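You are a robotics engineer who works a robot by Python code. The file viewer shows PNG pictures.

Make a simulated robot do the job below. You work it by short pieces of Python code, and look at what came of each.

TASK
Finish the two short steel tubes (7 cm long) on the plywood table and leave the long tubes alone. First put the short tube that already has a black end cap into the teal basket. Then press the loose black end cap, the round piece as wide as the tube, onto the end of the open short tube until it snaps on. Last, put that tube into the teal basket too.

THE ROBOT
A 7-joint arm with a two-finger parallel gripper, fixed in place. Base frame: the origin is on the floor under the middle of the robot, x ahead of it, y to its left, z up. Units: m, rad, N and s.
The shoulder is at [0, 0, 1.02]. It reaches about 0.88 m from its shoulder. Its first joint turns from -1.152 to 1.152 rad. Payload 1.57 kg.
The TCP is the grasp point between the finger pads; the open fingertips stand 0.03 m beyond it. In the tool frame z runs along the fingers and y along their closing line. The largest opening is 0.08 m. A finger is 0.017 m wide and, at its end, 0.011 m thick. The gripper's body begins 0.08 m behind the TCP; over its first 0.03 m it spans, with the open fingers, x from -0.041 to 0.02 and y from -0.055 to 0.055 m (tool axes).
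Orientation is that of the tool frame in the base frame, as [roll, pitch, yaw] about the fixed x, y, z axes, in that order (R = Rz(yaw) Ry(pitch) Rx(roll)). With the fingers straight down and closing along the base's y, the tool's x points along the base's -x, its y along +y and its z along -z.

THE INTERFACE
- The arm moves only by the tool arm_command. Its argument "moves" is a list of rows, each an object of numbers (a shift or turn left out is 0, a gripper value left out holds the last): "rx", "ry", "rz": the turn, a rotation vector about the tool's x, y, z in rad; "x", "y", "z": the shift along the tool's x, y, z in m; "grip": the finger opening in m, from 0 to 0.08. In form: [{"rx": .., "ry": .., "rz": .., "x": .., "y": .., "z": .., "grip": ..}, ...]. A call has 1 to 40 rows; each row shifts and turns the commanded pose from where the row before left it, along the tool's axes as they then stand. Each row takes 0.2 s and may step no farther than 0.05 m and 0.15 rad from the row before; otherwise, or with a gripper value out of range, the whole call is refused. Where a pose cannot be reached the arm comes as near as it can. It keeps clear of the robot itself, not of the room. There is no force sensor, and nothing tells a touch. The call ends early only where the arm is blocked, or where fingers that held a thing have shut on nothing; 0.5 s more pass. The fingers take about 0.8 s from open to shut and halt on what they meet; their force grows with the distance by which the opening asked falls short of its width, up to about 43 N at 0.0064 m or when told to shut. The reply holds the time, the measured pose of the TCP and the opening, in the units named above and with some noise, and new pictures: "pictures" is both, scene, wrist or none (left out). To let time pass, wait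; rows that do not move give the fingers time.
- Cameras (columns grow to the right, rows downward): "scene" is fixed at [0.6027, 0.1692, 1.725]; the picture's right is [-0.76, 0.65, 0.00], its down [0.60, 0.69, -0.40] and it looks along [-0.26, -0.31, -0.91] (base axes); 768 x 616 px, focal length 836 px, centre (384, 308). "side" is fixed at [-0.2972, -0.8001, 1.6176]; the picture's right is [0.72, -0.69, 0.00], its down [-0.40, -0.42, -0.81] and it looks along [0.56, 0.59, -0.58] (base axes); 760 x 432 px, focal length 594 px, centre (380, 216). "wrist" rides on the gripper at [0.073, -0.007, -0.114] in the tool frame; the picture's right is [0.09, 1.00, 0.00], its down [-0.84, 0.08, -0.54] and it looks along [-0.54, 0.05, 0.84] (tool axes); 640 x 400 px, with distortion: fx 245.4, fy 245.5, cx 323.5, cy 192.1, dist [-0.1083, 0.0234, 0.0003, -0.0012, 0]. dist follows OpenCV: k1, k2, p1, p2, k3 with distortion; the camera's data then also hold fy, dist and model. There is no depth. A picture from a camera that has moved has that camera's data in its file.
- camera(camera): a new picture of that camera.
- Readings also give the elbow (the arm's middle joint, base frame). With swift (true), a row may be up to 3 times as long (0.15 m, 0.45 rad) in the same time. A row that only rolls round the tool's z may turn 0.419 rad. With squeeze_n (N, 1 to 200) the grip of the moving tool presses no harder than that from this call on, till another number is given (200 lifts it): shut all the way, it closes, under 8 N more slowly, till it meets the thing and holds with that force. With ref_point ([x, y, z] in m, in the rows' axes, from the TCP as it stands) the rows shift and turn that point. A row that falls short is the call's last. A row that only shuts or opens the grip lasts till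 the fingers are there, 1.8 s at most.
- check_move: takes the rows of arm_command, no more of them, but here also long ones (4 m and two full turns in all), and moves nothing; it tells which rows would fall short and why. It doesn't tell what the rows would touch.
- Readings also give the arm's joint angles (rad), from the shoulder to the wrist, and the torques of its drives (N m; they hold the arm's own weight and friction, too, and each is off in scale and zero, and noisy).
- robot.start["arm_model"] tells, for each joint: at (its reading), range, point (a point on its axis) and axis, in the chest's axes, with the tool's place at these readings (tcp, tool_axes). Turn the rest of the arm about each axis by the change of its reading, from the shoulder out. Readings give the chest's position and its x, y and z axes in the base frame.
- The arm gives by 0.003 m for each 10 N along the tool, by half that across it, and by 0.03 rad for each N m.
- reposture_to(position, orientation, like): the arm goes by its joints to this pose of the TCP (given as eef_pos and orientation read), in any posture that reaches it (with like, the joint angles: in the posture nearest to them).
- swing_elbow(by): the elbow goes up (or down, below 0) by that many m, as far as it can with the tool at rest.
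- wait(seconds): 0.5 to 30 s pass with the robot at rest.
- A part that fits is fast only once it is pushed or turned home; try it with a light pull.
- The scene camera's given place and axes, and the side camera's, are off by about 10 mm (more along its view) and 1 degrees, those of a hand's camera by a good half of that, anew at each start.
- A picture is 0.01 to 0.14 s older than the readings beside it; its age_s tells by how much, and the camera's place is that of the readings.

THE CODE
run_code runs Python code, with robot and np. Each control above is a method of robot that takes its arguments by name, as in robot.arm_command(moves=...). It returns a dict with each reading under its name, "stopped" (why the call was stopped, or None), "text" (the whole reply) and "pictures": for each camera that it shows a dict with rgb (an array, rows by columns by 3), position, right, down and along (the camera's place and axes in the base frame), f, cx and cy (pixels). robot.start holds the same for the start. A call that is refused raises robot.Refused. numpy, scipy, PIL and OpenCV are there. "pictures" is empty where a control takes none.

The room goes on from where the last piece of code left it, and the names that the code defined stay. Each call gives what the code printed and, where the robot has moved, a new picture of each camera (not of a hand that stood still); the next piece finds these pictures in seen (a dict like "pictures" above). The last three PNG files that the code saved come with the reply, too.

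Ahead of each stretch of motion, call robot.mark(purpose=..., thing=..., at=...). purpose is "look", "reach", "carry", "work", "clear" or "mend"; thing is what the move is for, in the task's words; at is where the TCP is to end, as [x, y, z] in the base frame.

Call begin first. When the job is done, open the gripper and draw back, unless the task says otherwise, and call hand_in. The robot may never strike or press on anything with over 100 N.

Request:
begin()

```text
The code runs in /workdir/runs/start0.
time_s: 0.0
eef_pos: [0.2985, -0.305, 1.0416]
orientation: [-3.141, 0.0, -3.141]
width: 0.0801
joint angles: [0.796, 0.246, 0.194, 1.55, 0.0, 1.152, -0.796]
joint torques: [-0.17, -8.45, -7.19, -3.47, -0.09, 0.08, 0.01]
elbow: [0.1049, -0.1053, 1.3531]
chest position: [0.0003, 0.0001, 1.0203]
chest axes: [[1.0, 0.0, 0.0], [0.0, 1.0, 0.0], [0.0, 0.0, 1.0]]
at 0 s; pictures: scene, wrist, side
```

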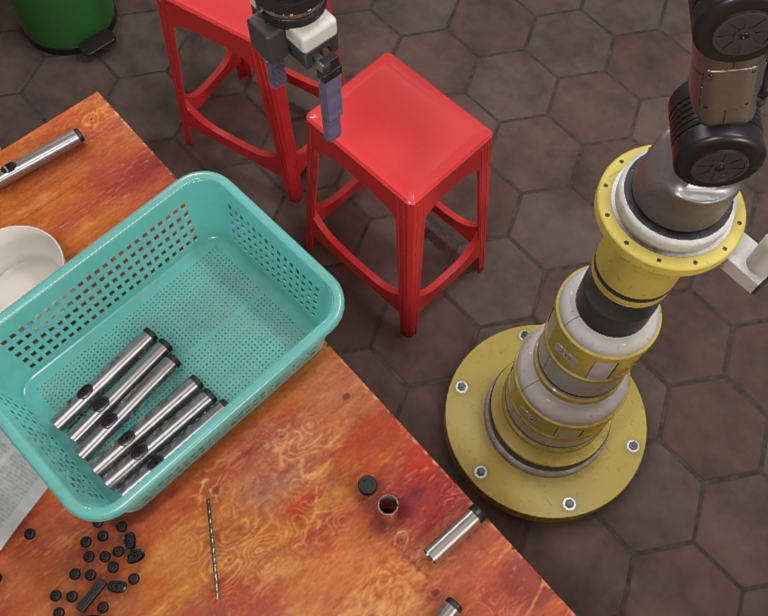

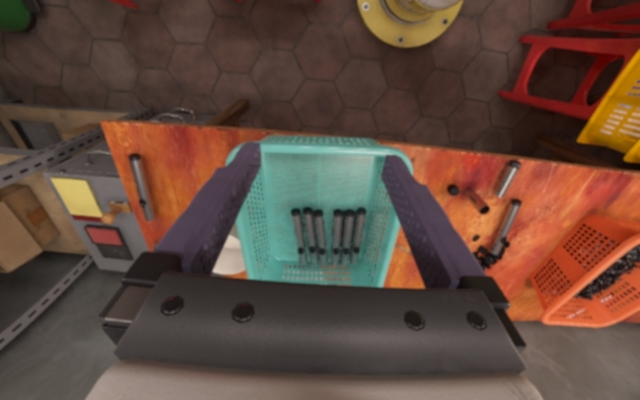

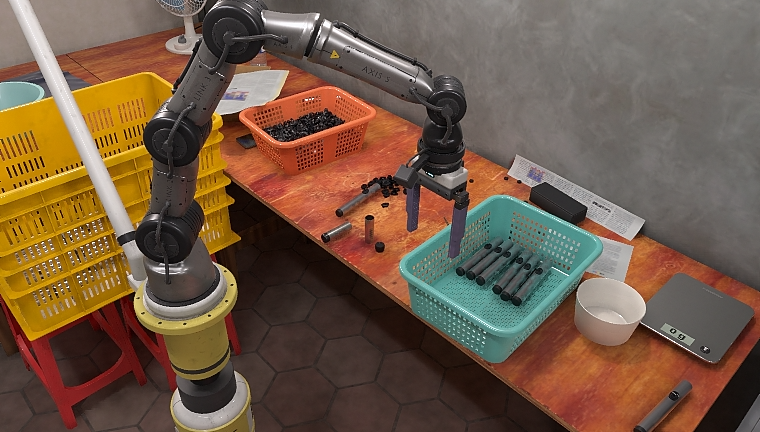

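```python
from PIL import Image
import cv2, json
S=robot.start
print(S.keys())
print(S['text'])
print(S['arm_model'])
for k,p in S['pictures'].items():
    print(k,{a:b for a,b in p.items() if a!='rgb'}, p['rgb'].shape)
def crop(p,box,s,name):
    im=Image.fromarray(p['rgb']).crop(box)
    im=im.resize((im.width*s,im.height*s),Image.BICUBIC); im.save(name)
crop(S['pictures']['scene'],(340,456,500,616),6,'a.png')
crop(S['pictures']['side'],(305,165,425,265),8,'b.png')
crop(S['pictures']['wrist'],(430,145,550,275),7,'c.png')
```

```text
dict_keys(['stopped', 'text', 'time_s', 'eef_pos', 'orientation', 'width', 'joint angles', 'joint torques', 'elbow', 'chest position', 'chest axes', 'pictures', 'arm_model'])
time_s: 0.0
eef_pos: [0.2985, -0.305, 1.0416]
orientation: [-3.141, 0.0, -3.141]
width: 0.0801
joint angles: [0.796, 0.246, 0.194, 1.55, 0.0, 1.152, -0.796]
joint torques: [-0.17, -8.45, -7.19, -3.47, -0.09, 0.08, 0.01]
elbow: [0.1049, -0.1053, 1.3531]
chest position: [0.0003, 0.0001, 1.0203]
chest axes: [[1.0, 0.0, 0.0], [0.0, 1.0, 0.0], [0.0, 0.0, 1.0]]
{'at': [0.7957, 0.24679, 0.19303, 1.5502, 0.0, 1.15157, -0.79587], 'range': [[-1.11701, 1.11701], [-1.46608, 2.05949], [-0.45379, 1.65806], [0.03491, 2.56563], [-2.86234, 2.86234], [-2.00713, 2.00713], [-3.00197, 3.00197]], 'point': [[0.0, 0.0, -0.118], [0.0, 0.0, 0.0], [0.0316, -0.0322, 0.1792], [0.1048, -0.107, 0.3342], [0.1724, -0.1759, 0.3226], [0.2986, -0.3048, 0.2422], [0.2986, -0.3048, 0.1762]], 'axis': [[0.0, 0.0, -1.0], [0.7144, 0.6998, 0.0], [0.7144, 0.6998, 0.0], [0.7144, 0.6998, 0.0], [0.6392, -0.6525, -0.4071], [0.7144, 0.6998, 0.0], [0.0, 0.0, -1.0]], 'slides': [False, False, False, False, False, False, False], 'tcp': [0.2986, -0.3048, 0.0212], 'tool_axes': [[-1.0, -0.0001, 0.0], [-0.0001, 1.0, 0.0], [0.0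, 0.0, -1.0]]}
scene {'position': array([0.6027, 0.1692, 1.725 ]), 'right': array([-0.759 ,  0.6511,  0.    ]), 'down': array([ 0.5954,  0.6941, -0.4046]), 'along': array([-0.2635, -0.3071, -0.9145]), 'f': 836.4, 'cx': 384.0, 'cy': 308.0, 'age_s': 0.112} (616, 768, 3)
wrist {'position': array([ 0.2267, -0.3116,  1.1571]), 'right': array([-9.150e-02,  9.958e-01,  1.000e-04]), 'down': array([0.8364, 0.0769, 0.5428]), 'along': array([ 0.5405,  0.0497, -0.8399]), 'f': 245.4, 'cx': 323.5, 'cy': 192.1, 'fy': 245.5, 'dist': array([-0.1083,  0.0234,  0.0003, -0.0012,  0.    ]), 'model': 'radial', 'age_s': 0.097} (400, 640, 3)
side {'position': array([-0.2972, -0.8001,  1.6176]), 'right': array([ 0.7238, -0.69  ,  0.    ]), 'down': array([-0.4036, -0.4234, -0.8111]), 'along': array([ 0.5596,  0.587 , -0.585 ]), 'f': 593.5, 'cx': 380.0, 'cy': 216.0, 'age_s': 0.118} (432, 760, 3)
at 0 s; pictures: a.png, b.png, c.png
```

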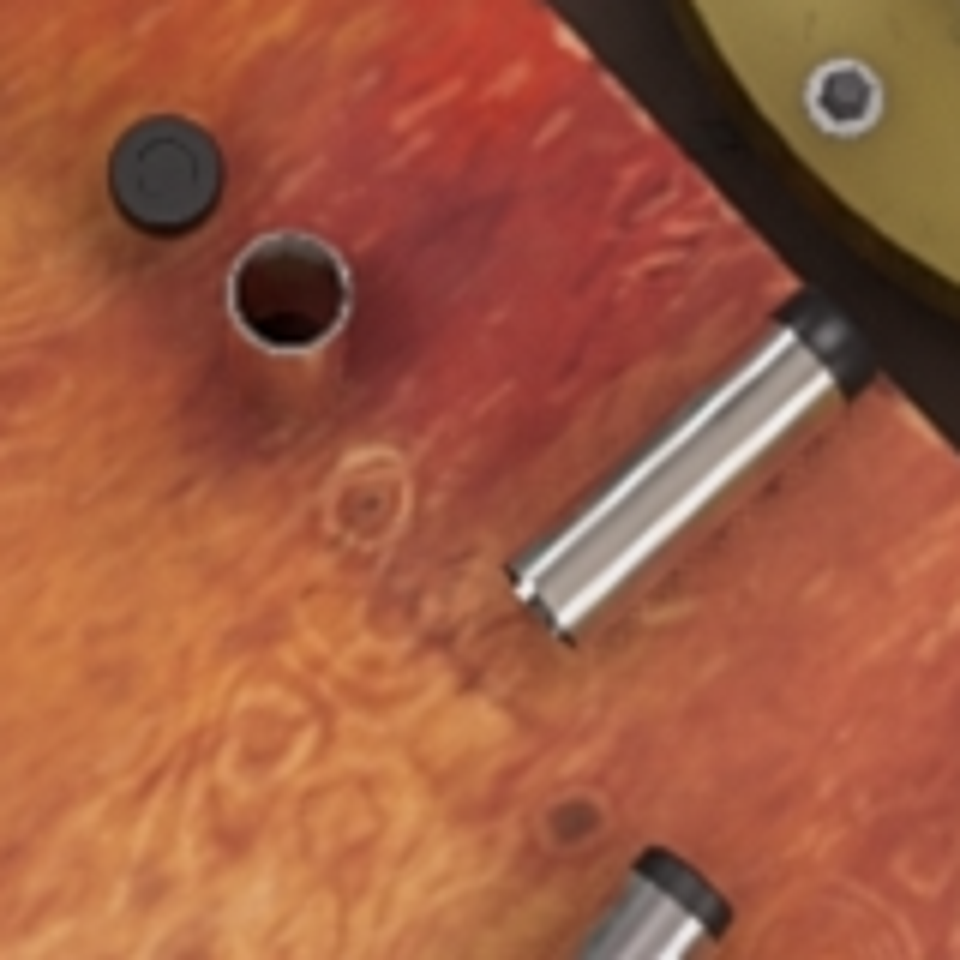

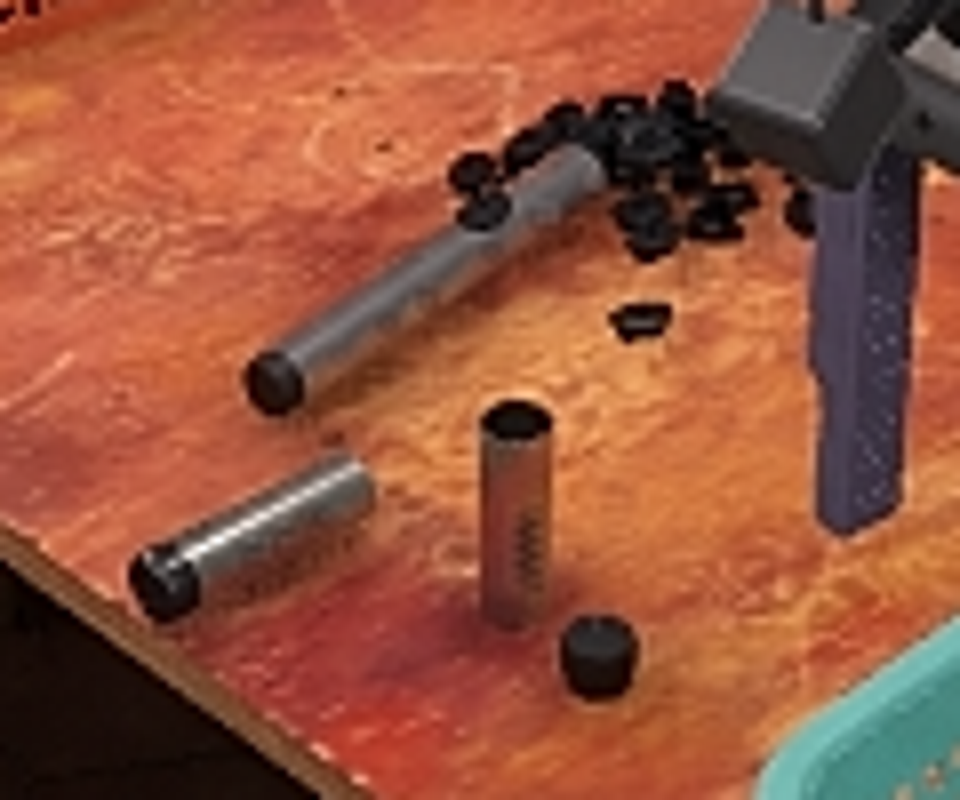

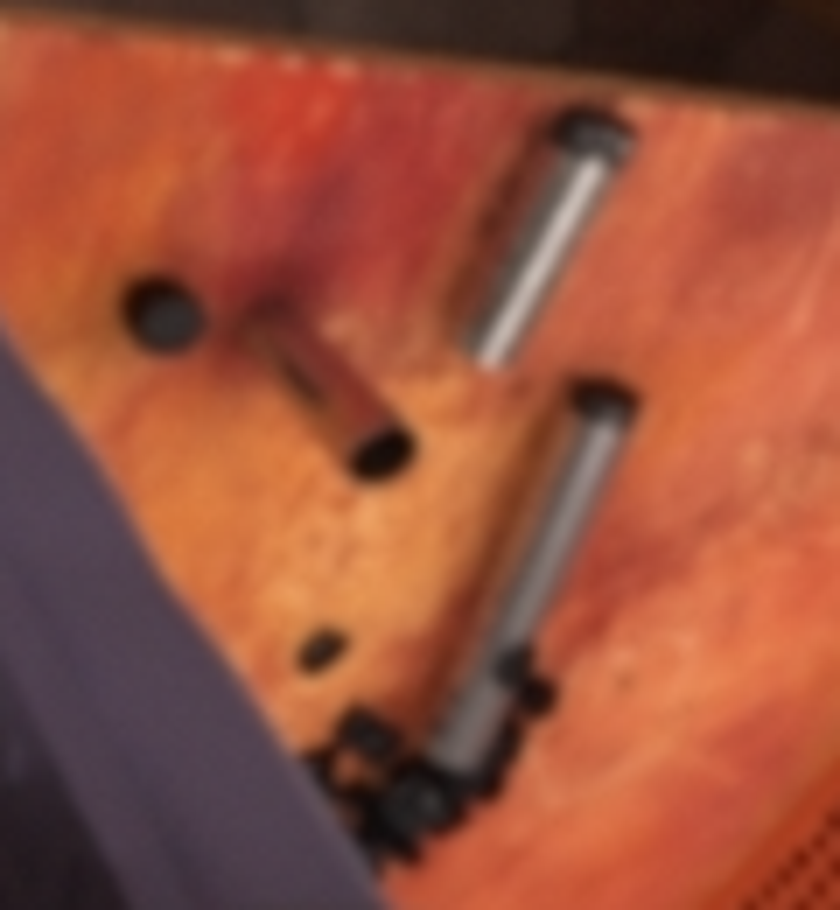

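```python
from scipy.spatial.transform import Rotation as Rot
from scipy.optimize import least_squares
np.set_printoptions(precision=4,suppress=True,linewidth=150)
def camR(p): 
    R=np.array([p['right'],p['down'],p['along']]).T
    u,s,vt=np.linalg.svd(R); return u@vt
def ray(p,uv):
    K=np.array([[p['f'],0,p['cx']],[0,p.get('fy',p['f']),p['cy']],[0,0,1.]])
    d=np.array(p.get('dist',np.zeros(5)),float)
    n=cv2.undistortPointsIter(np.array([[uv]],float),K,d,None,None,(3,100,1e-10))[0,0]
    v=camR(p)@np.array([n[0],n[1],1]); return np.array(p['position']),v/np.linalg.norm(v)
def proj(p,X):
    X=np.atleast_2d(X).astype(float)
    K=np.array([[p['f'],0,p['cx']],[0,p.get('fy',p['f']),p['cy']],[0,0,1.]])
    d=np.array(p.get('dist',np.zeros(5)),float)
    Y=(X-p['position'])@camR(p)
    return cv2.projectPoints(Y,np.zeros(3),np.zeros(3),K,d)[0][:,0]
def tri(obs):
    A=np.zeros((3,3));b=np.zeros(3);rs=[ray(*o) for o in obs]
    for o,v in rs:
        M=np.eye(3)-np.outer(v,v);A+=M;b+=M@o
    X=np.linalg.solve(A,b)
    return X,np.array([np.linalg.norm(np.cross(X-o,v)) for o,v in rs])
def onz(p,uv,z):
    o,v=ray(p,uv); return o+v*(z-o[2])/v[2]
P0=S['pictures']
sc=lambda u,v:(P0['scene'],(340+u/6,456+v/6))
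sd=lambda u,v:(P0['side'],(305+u/8,165+v/8))
wr=lambda u,v:(P0['wrist'],(430+u/7-.5,145+v/7-.5))
F={'tubetop':[sc(290,292),sd(516,420),wr(381,455)],
'captop':[sc(166,170),sd(599,640),wr(170,322)],
'lying capend':[sc(838,332),sd(160,585),wr(595,125)],
'lying open':[sc(540,605),sd(352,480),wr(488,355)],
'long cap':[sc(692,880),sd(272,384),wr(603,395)]}
for k,o in F.items():
    print(k,*tri(o),tri(o[:2])[0])
crop(P0['scene'],(0,150,380,540),3,'a.png')
crop(P0['side'],(380,170,640,380),4,'b.png')
crop(P0['wrist'],(200,120,440,300),4,'c.png')
```

```text
tubetop [0.4805 0.041  0.7828] [0.0045 0.0083 0.0047] [0.4799 0.0426 0.7866]
captop [ 0.4756 -0.0011  0.7259] [0.0052 0.009  0.005 ] [0.4752 0.001  0.7296]
lying capend [0.3961 0.1093 0.7255] [0.0049 0.0094 0.0055] [0.3958 0.1108 0.7304]
lying open [0.4753 0.1104 0.7269] [0.0053 0.0089 0.004 ] [0.4743 0.1115 0.7297]
long cap [0.4883 0.1652 0.7262] [0.0036 0.0094 0.0064] [0.487  0.1665 0.7319]
at 0 s; pictures: a.png, b.png, c.png
```

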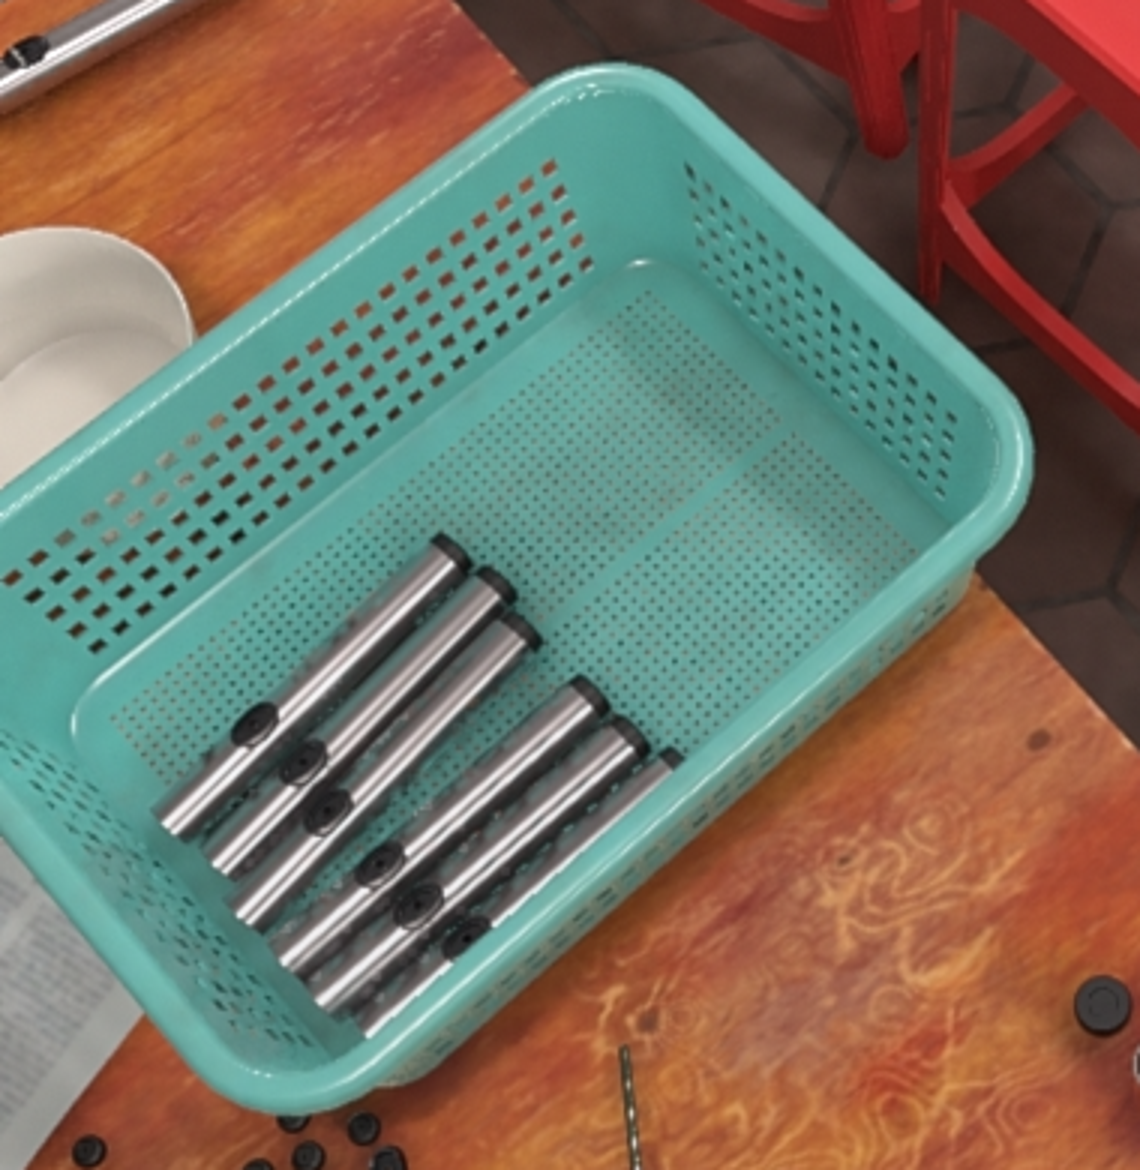

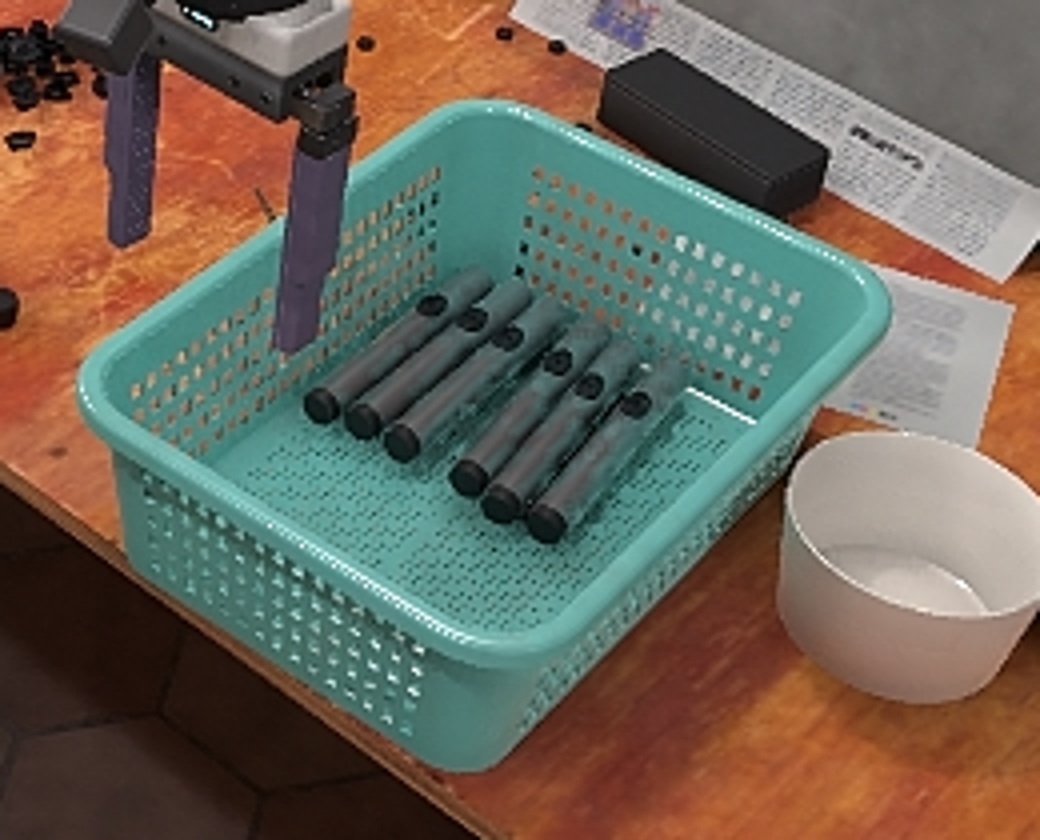

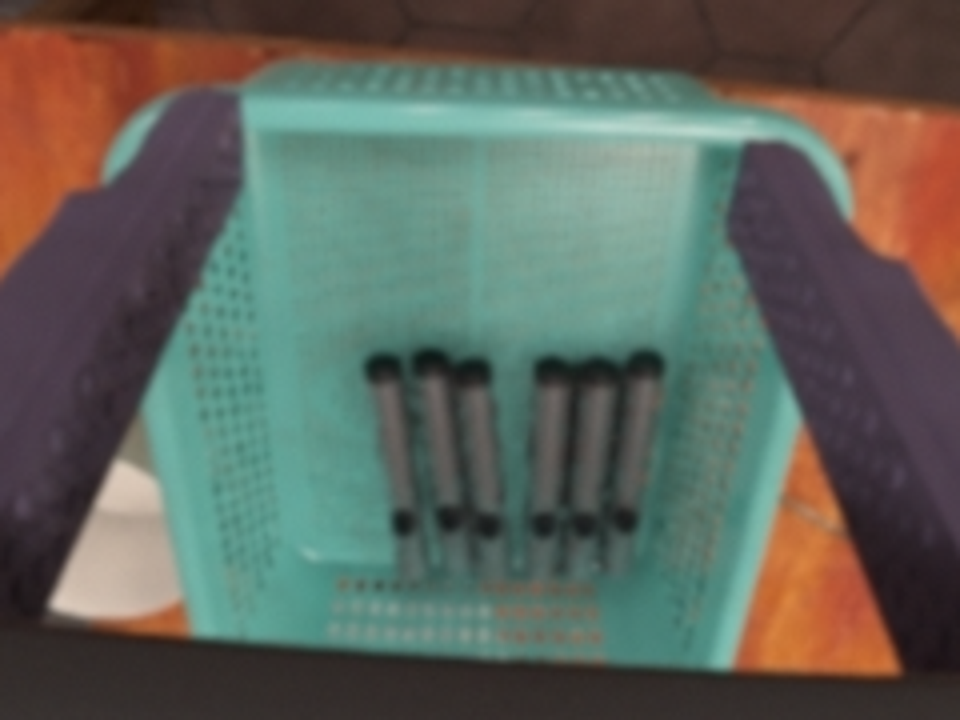

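```python
sc2=lambda u,v:(P0['scene'],(u/3,150+v/3))
sd2=lambda u,v:(P0['side'],(380+u/4,170+v/4))
wr2=lambda u,v:(P0['wrist'],(200+u/4-.5,120+v/4-.5))
G={'b1':[sc2(254,724),sd2(635,405),wr2(403,521)],
'b2':[sc2(304,762),sd2(590,385),wr2(451,517)],
'b3':[sc2(328,811),sd2(558,362),wr2(488,524)],
'b4':[sc2(380,863),sd2(508,337),wr2(544,523)],
'b5':[sc2(419,905),sd2(472,319),wr2(585,522)],
'b6':[sc2(466,938),sd2(432,305),wr2(625,519)],
'rimNR':[sc2(610,80),sd2(490,650)],'rimNL':[sc2(1012,460),sd2(88,395)],'rimFL':[sc2(295,1095),sd2(485,105)]}
for k,o in G.items(): print(k,*tri(o))
Rd=np.diag([-1.,1,-1])
def Ryaw(a): return Rot.from_euler('z',a).as_matrix()@Rd
def pose(r): return np.array(r['eef_pos']),Rot.from_euler('xyz',r['orientation']).as_matrix()
cmd={'p':np.array([0.2986,-0.3048,1.0413]),'R':Rd.copy(),'g':0.08}
LOG=[]
def mkrows(ps,Rs,gs):
    p,R=cmd['p'],cmd['R'];rows=[]
    for q,Q,g in zip(ps,Rs,gs):
        d=R.T@(q-p);w=Rot.from_matrix(R.T@Q).as_rotvec()
        row=dict(x=float(d[0]),y=float(d[1]),z=float(d[2]),rx=float(w[0]),ry=float(w[1]),rz=float(w[2]))
        if g is not None: row['grip']=float(g)
        rows.append(row);p,R=q,Q
    return rows
def plan(pts,R=None,g=None,vmax=0.04,rad=0.04,rspan=(0,1),gat=0.3,nmin=2):
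    P=[cmd['p']]+[np.array(x,float) for x in pts]
    C=[P[0]]
    for i in range(1,len(P)-1):
        a,b,c=P[i-1],P[i],P[i+1]
        ra=min(rad,np.linalg.norm(b-a)*.5);rc=min(rad,np.linalg.norm(c-b)*.5)
        s=b+(a-b)/np.linalg.norm(a-b)*ra;e=b+(c-b)/np.linalg.norm(c-b)*rc
        for t in np.linspace(0,1,20):C.append((1-t)**2*s+2*t*(1-t)*b+t*t*e)
    C.append(P[-1]);C=np.array(C)
    L=np.r_[0,np.cumsum(np.linalg.norm(np.diff(C,axis=0),axis=1))]
    R=cmd['R'] if R is None else R
    w=Rot.from_matrix(cmd['R'].T@R).as_rotvec()
    for n in range(nmin,80):
        t=np.arange(1,n+1)/n
        v=np.minimum(1,np.minimum(np.arange(n)+.7,n-np.arange(n)-.3)/2.5);s=np.cumsum(v)/v.sum()
        u=np.clip((s-rspan[0])/(rspan[1]-rspan[0]),0,1)
        if np.diff(np.r_[0,s]).max()*L[-1]<=vmax and np.diff(np.r_[0,u]).max()*np.linalg.norm(w)<=0.145:break
    ps=[np.array([np.interp(x*L[-1],L,C[:,k]) for k in range(3)]) for x in s]
    Rs=[cmd['R']@Rot.from_rotvec(w*x).as_matrix() for x in u]
    gs=[(g if x>=gat else None) for x in s]
    return ps,Rs,gs
def run(pl,pictures='both'):
    rows=mkrows(*pl)
    r=robot.arm_command(moves=rows,**({} if pictures is None else {}))
    cmd['p'],cmd['R']=pl[0][-1],pl[1][-1]
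    show(r);return r
def show(r):
    print('t',r['time_s'],'pos',r['eef_pos'],'cmd',cmd['p'],'ori',r['orientation'],'w',r['width'],'stopped',r['stopped'],'\n tq',r['joint torques'],'q',r['joint angles'])
def snap(name):
    d={'name':name}
    for c in ('wrist','scene','side'):
        r=robot.camera(camera=c);d[c]=r['pictures'][c];d['r_'+c]={k:v for k,v in r.items() if k!='pictures'}
    LOG.append(d);return d
d0=snap('start');print(d0['r_wrist'])
pl=plan([[0.425,0.06,0.90]],g=0.05)
print(len(pl[0]),robot.check_move(moves=mkrows(*pl))['text'])
crop(P0['scene'],(230,0,370,160),6,'a.png')
crop(P0['side'],(385,140,495,270),7,'b.png')
```

```text
b1 [ 0.6687 -0.3201  0.7331] [0.0041 0.0093 0.0078]
b2 [ 0.6626 -0.2923  0.7337] [0.0034 0.008  0.0066]
b3 [ 0.6664 -0.2685  0.7337] [0.0036 0.0088 0.0076]
b4 [ 0.6624 -0.2355  0.7345] [0.0035 0.0084 0.0066]
b5 [ 0.6603 -0.2107  0.7342] [0.0034 0.0082 0.0064]
b6 [ 0.6536 -0.187   0.7352] [0.0033 0.0087 0.0067]
rimNR [ 0.3901 -0.4164  0.8167] [0.0102 0.0102]
rimNL [ 0.3754 -0.1698  0.8216] [0.007 0.007]
rimFL [ 0.7286 -0.147   0.8249] [0.0015 0.0015]
{'stopped': None, 'text': 'taken', 'taken': ''}
13 every row is in reach
at 0 s; pictures: scene, wrist, side, a.png, b.png
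```

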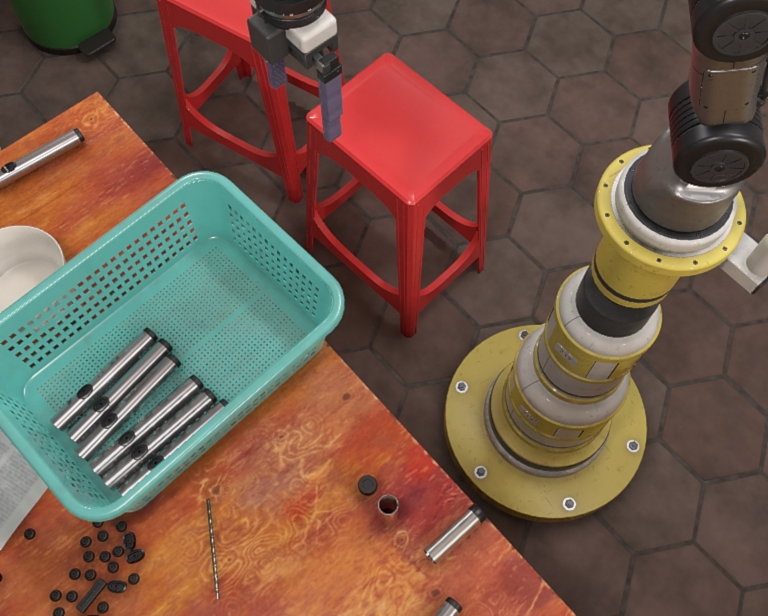

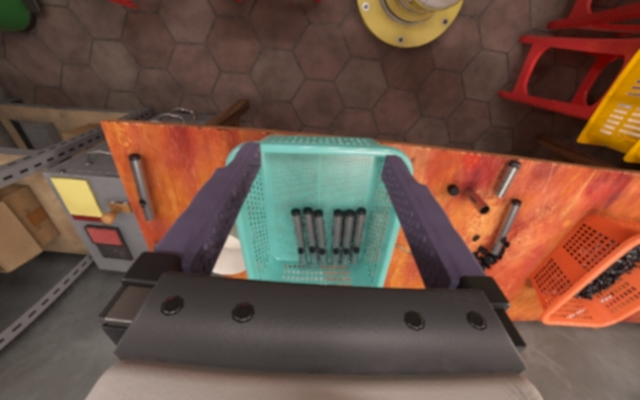

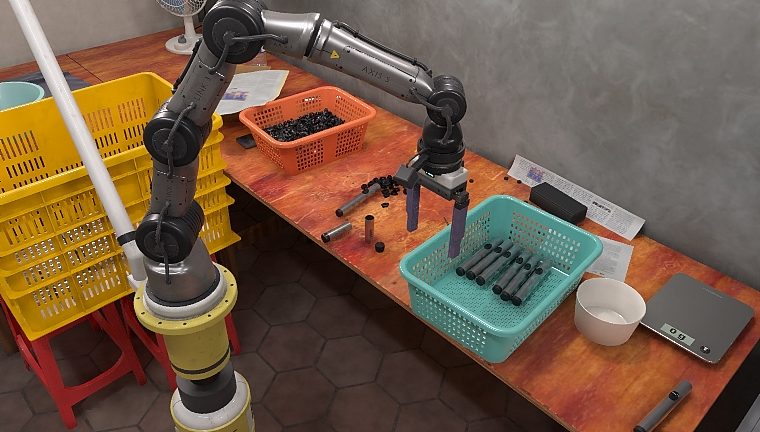

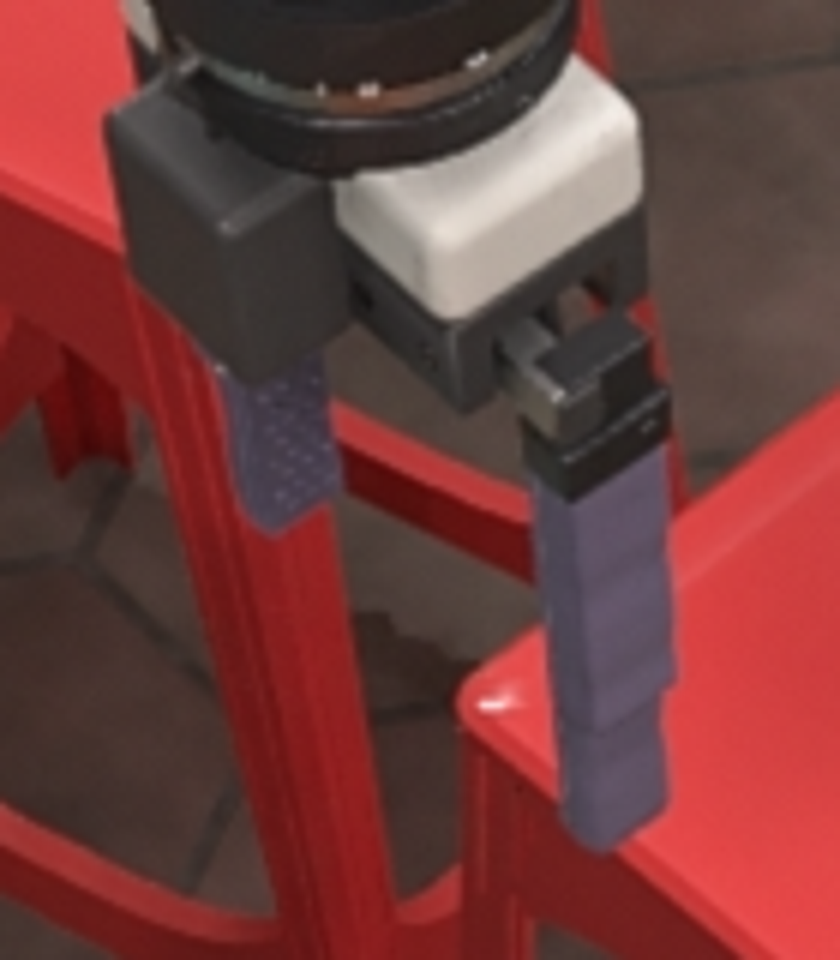

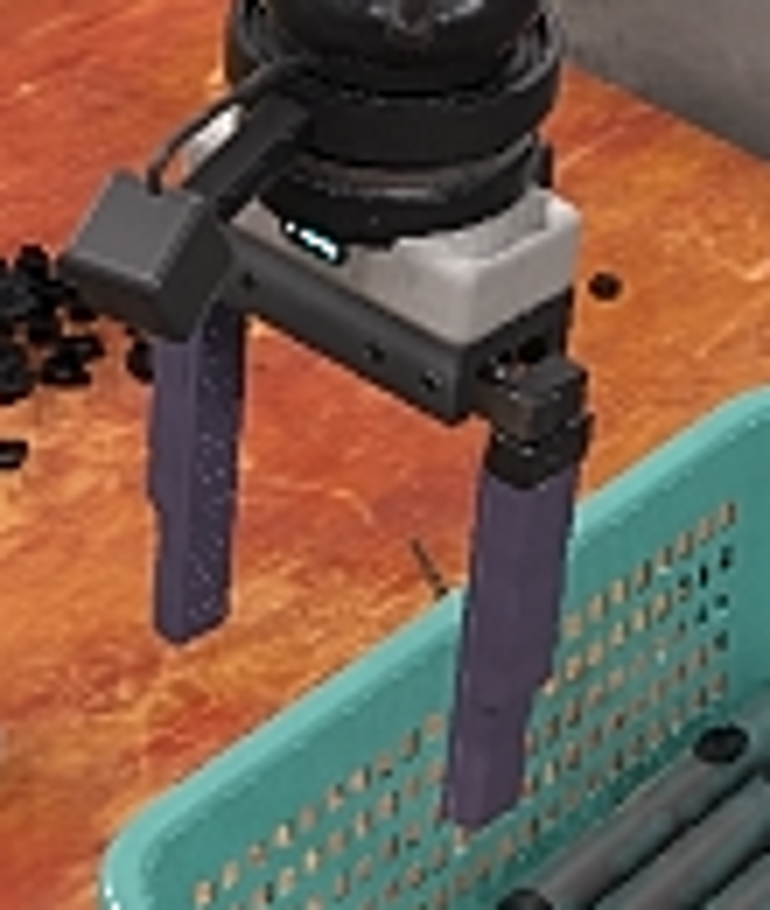

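```python
def snap(name,r,n=3):
    d={'name':name,'r':{k:v for k,v in r.items() if k!='pictures'},'cmd':(cmd['p'].copy(),cmd['R'].copy())}
    for c in ('wrist','scene','side'):
        ps=[robot.camera(camera=c)['pictures'][c] for i in range(n)]
        p=dict(ps[-1]);p['rgb']=np.round(np.mean([q['rgb'] for q in ps],axis=0)).astype(np.uint8)
        for k in ('position','right','down','along'):p[k]=np.mean([q[k] for q in ps],axis=0)
        if c=='wrist':print('campos',[q['position'] for q in ps])
        d[c]=p
    LOG.append(d);return d
LOG.clear()
d0=snap('start',S)
robot.mark(purpose='reach',thing='short tube with the black end cap',at=[0.435,0.11,0.75])
r=run(plan([[0.425,0.09,0.90],[0.432,0.11,0.84]],g=0.05,rad=0.1))
d1=snap('hover1',r)
crop(d1['wrist'],(130,40,480,300),3,'a.png')
crop(d1['scene'],(340,360,540,616),4,'b.png')
crop(d1['side'],(285,135,425,265),7,'c.png')
```

```text
campos [array([ 0.2267, -0.3116,  1.1571]), array([ 0.2267, -0.3116,  1.1571]), array([ 0.2267, -0.3116,  1.1571])]
t 3.5 pos [0.4321, 0.1127, 0.8382] cmd [0.432 0.11  0.84 ] ori [-3.138, -0.002, 3.141] w 0.05 stopped None 
 tq [0.19, -9.8, -7.3, -2.31, 0.01, 0.03, -0.05] q [-0.255, 0.476, 0.44, 1.576, -0.005, 0.651, 0.258]
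campos [array([0.3604, 0.1053, 0.954 ]), array([0.3604, 0.1053, 0.954 ]), array([0.3604, 0.1053, 0.954 ])]
at 4 s; pictures: scene, wrist, side, a.png, b.png, c.png
```

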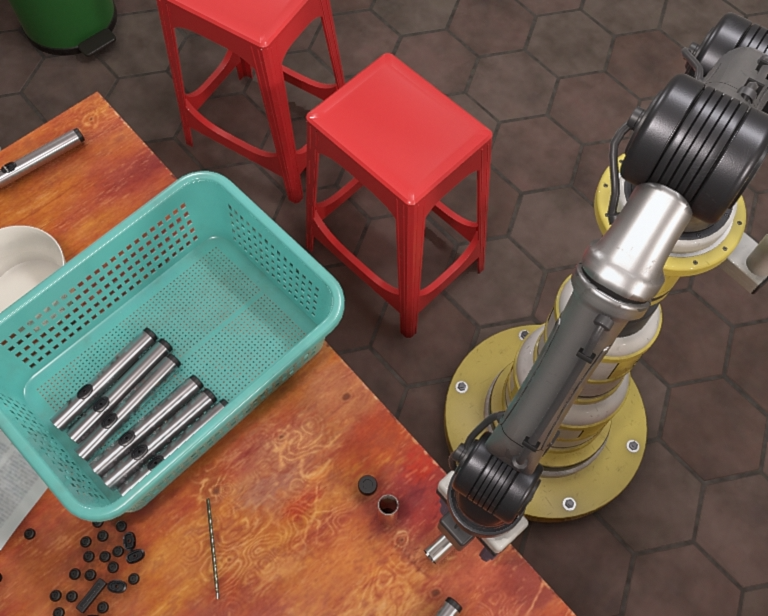

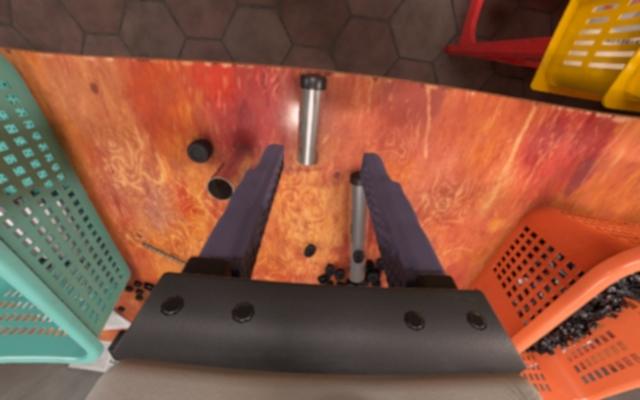

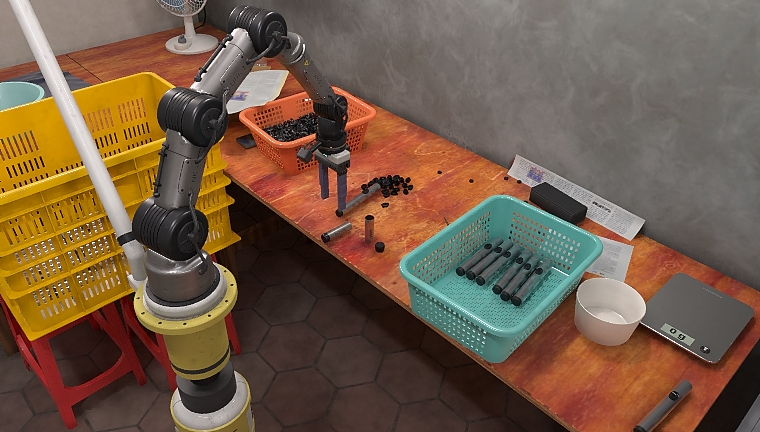

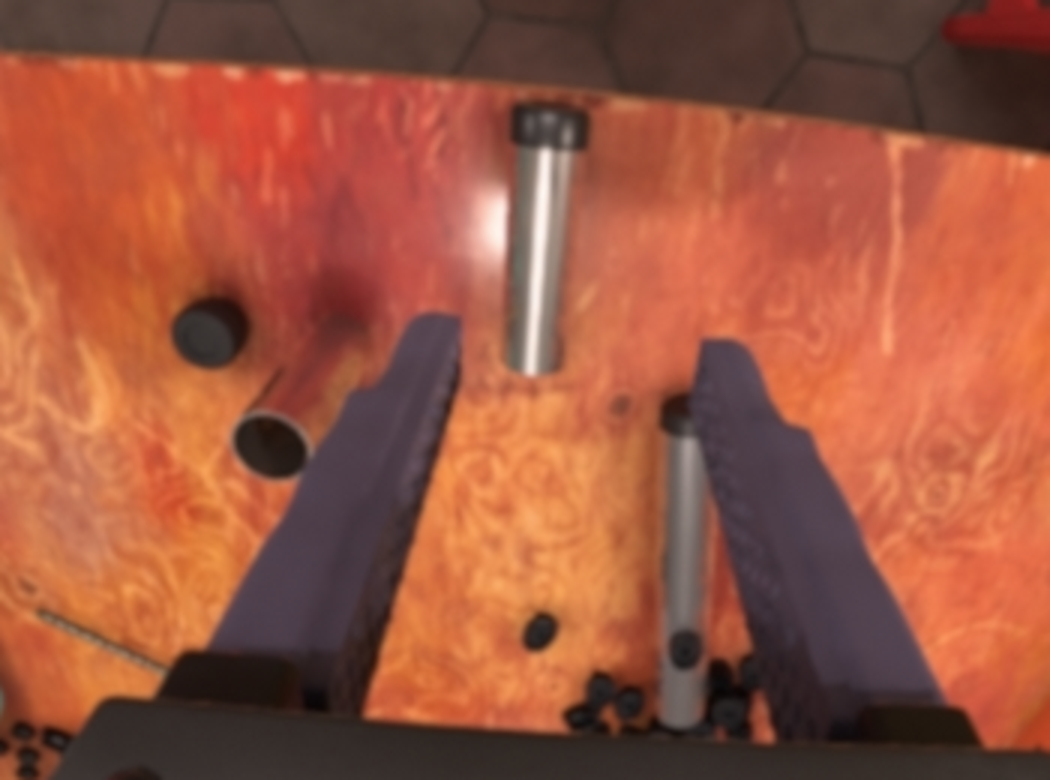

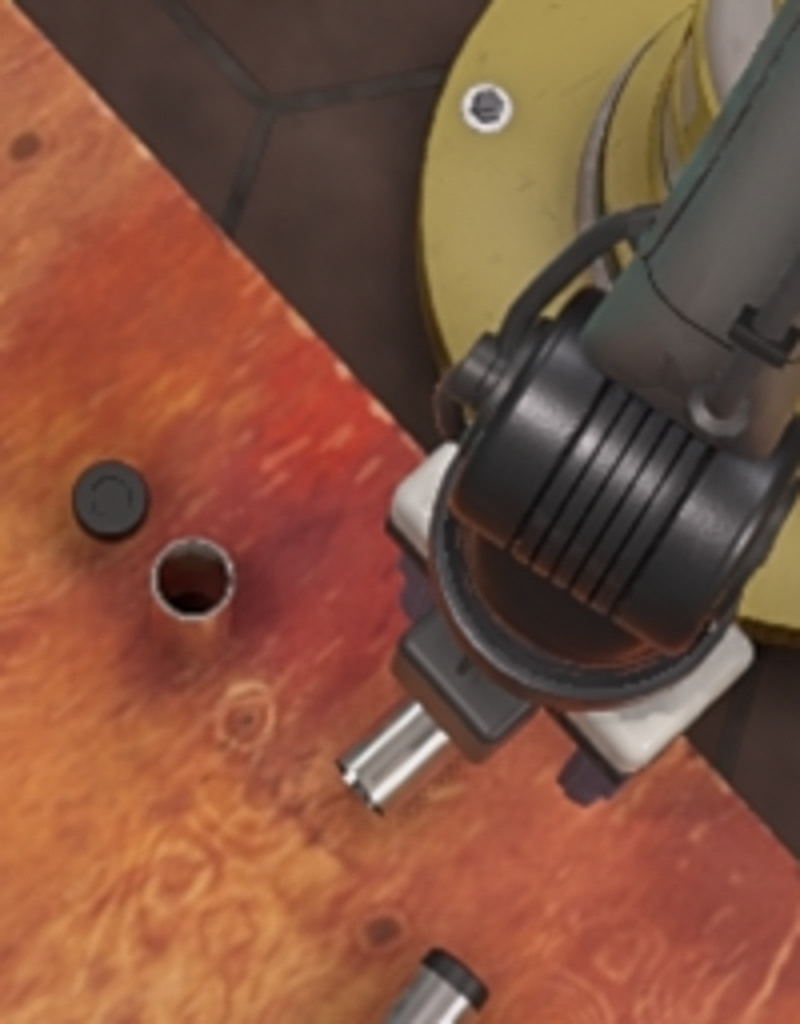

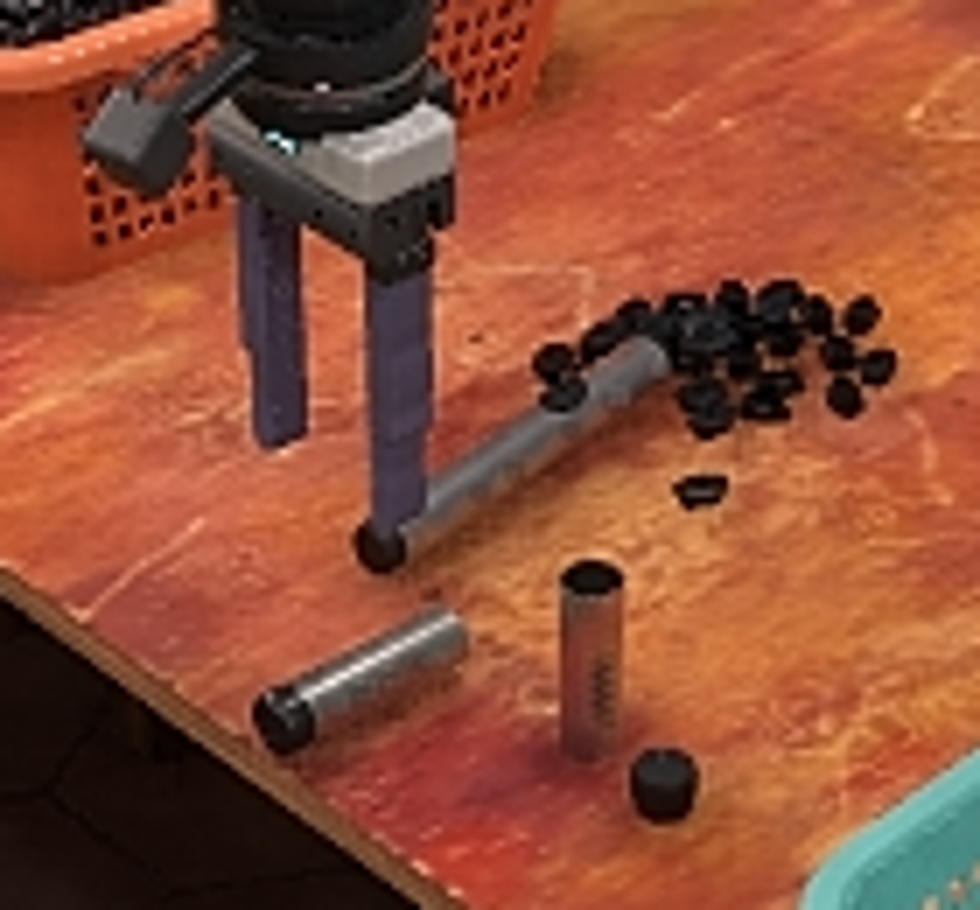

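```python
def ortho(p,z,x0=0.38,x1=0.74,y0=-0.18,y1=0.36,res=0.0006):
    xs=np.arange(x0,x1,res);ys=np.arange(y0,y1,res)
    Y,X=np.meshgrid(ys,xs)
    uv=fproj(p,np.stack([X.ravel(),Y.ravel(),np.full(X.size,z)],1)).reshape(X.shape+(2,)).astype(np.float32)
    return cv2.remap(p['rgb'],uv[...,0],uv[...,1],cv2.INTER_CUBIC),uv
def fproj(p,X):
    Y=(np.atleast_2d(X)-p['position'])@camR(p)
    x=Y[:,0]/Y[:,2];y=Y[:,1]/Y[:,2]
    if 'dist' in p:
        k1,k2,p1,p2,k3=p['dist'];r2=x*x+y*y;k=1+k1*r2+k2*r2*r2+k3*r2**3
        x,y=x*k+2*p1*x*y+p2*(r2+2*x*x),y*k+p1*(r2+2*y*y)+2*p2*x*y
    return np.stack([p['f']*x+p['cx'],p.get('fy',p['f'])*y+p['cy']],1)
o=[ortho(p,0.714)[0] for p in (d0['scene'],d1['wrist'],d0['wrist'],d1['side'])]
Image.fromarray(np.vstack([np.hstack(o[:2]),np.hstack(o[2:])])).save('a.png')
def fingerpts(p,R,w):
    L=[]
    for s in(-1,1):
        for x in(-.0085,.0085):
            for y in(w/2,w/2+.011): L.append(p+R@np.array([x,s*y,.03]))
    return np.array(L)
def overlay(p,box,s,pts,col=(0,255,0),rad=2):
    im=Image.fromarray(p['rgb']).crop(box);im=np.array(im.resize((im.width*s,im.height*s),Image.BICUBIC))
    if pts is not None and len(pts):
      for u,v in fproj(p,pts):
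        cv2.circle(im,(int(round((u+.5-box[0])*s)),int(round((v+.5-box[1])*s))),rad,col,-1)
    return im
f0=fingerpts(*pose(d0['r']),.08);f1=fingerpts(*pose(d1['r']),.05)
Image.fromarray(np.vstack([overlay(d0['wrist'],(210,125,440,205),6,f0),overlay(d1['wrist'],(210,125,440,205),6,f1)])).save('b.png')
Image.fromarray(np.hstack([overlay(d0['scene'],(262,65,352,155),7,f0),overlay(d0['side'],(395,190,475,280),7,f0),overlay(d1['side'],(305,150,365,240),7,f1)])).save('c.png')
```

```text
at 4 s; pictures: a.png, b.png, c.png
```

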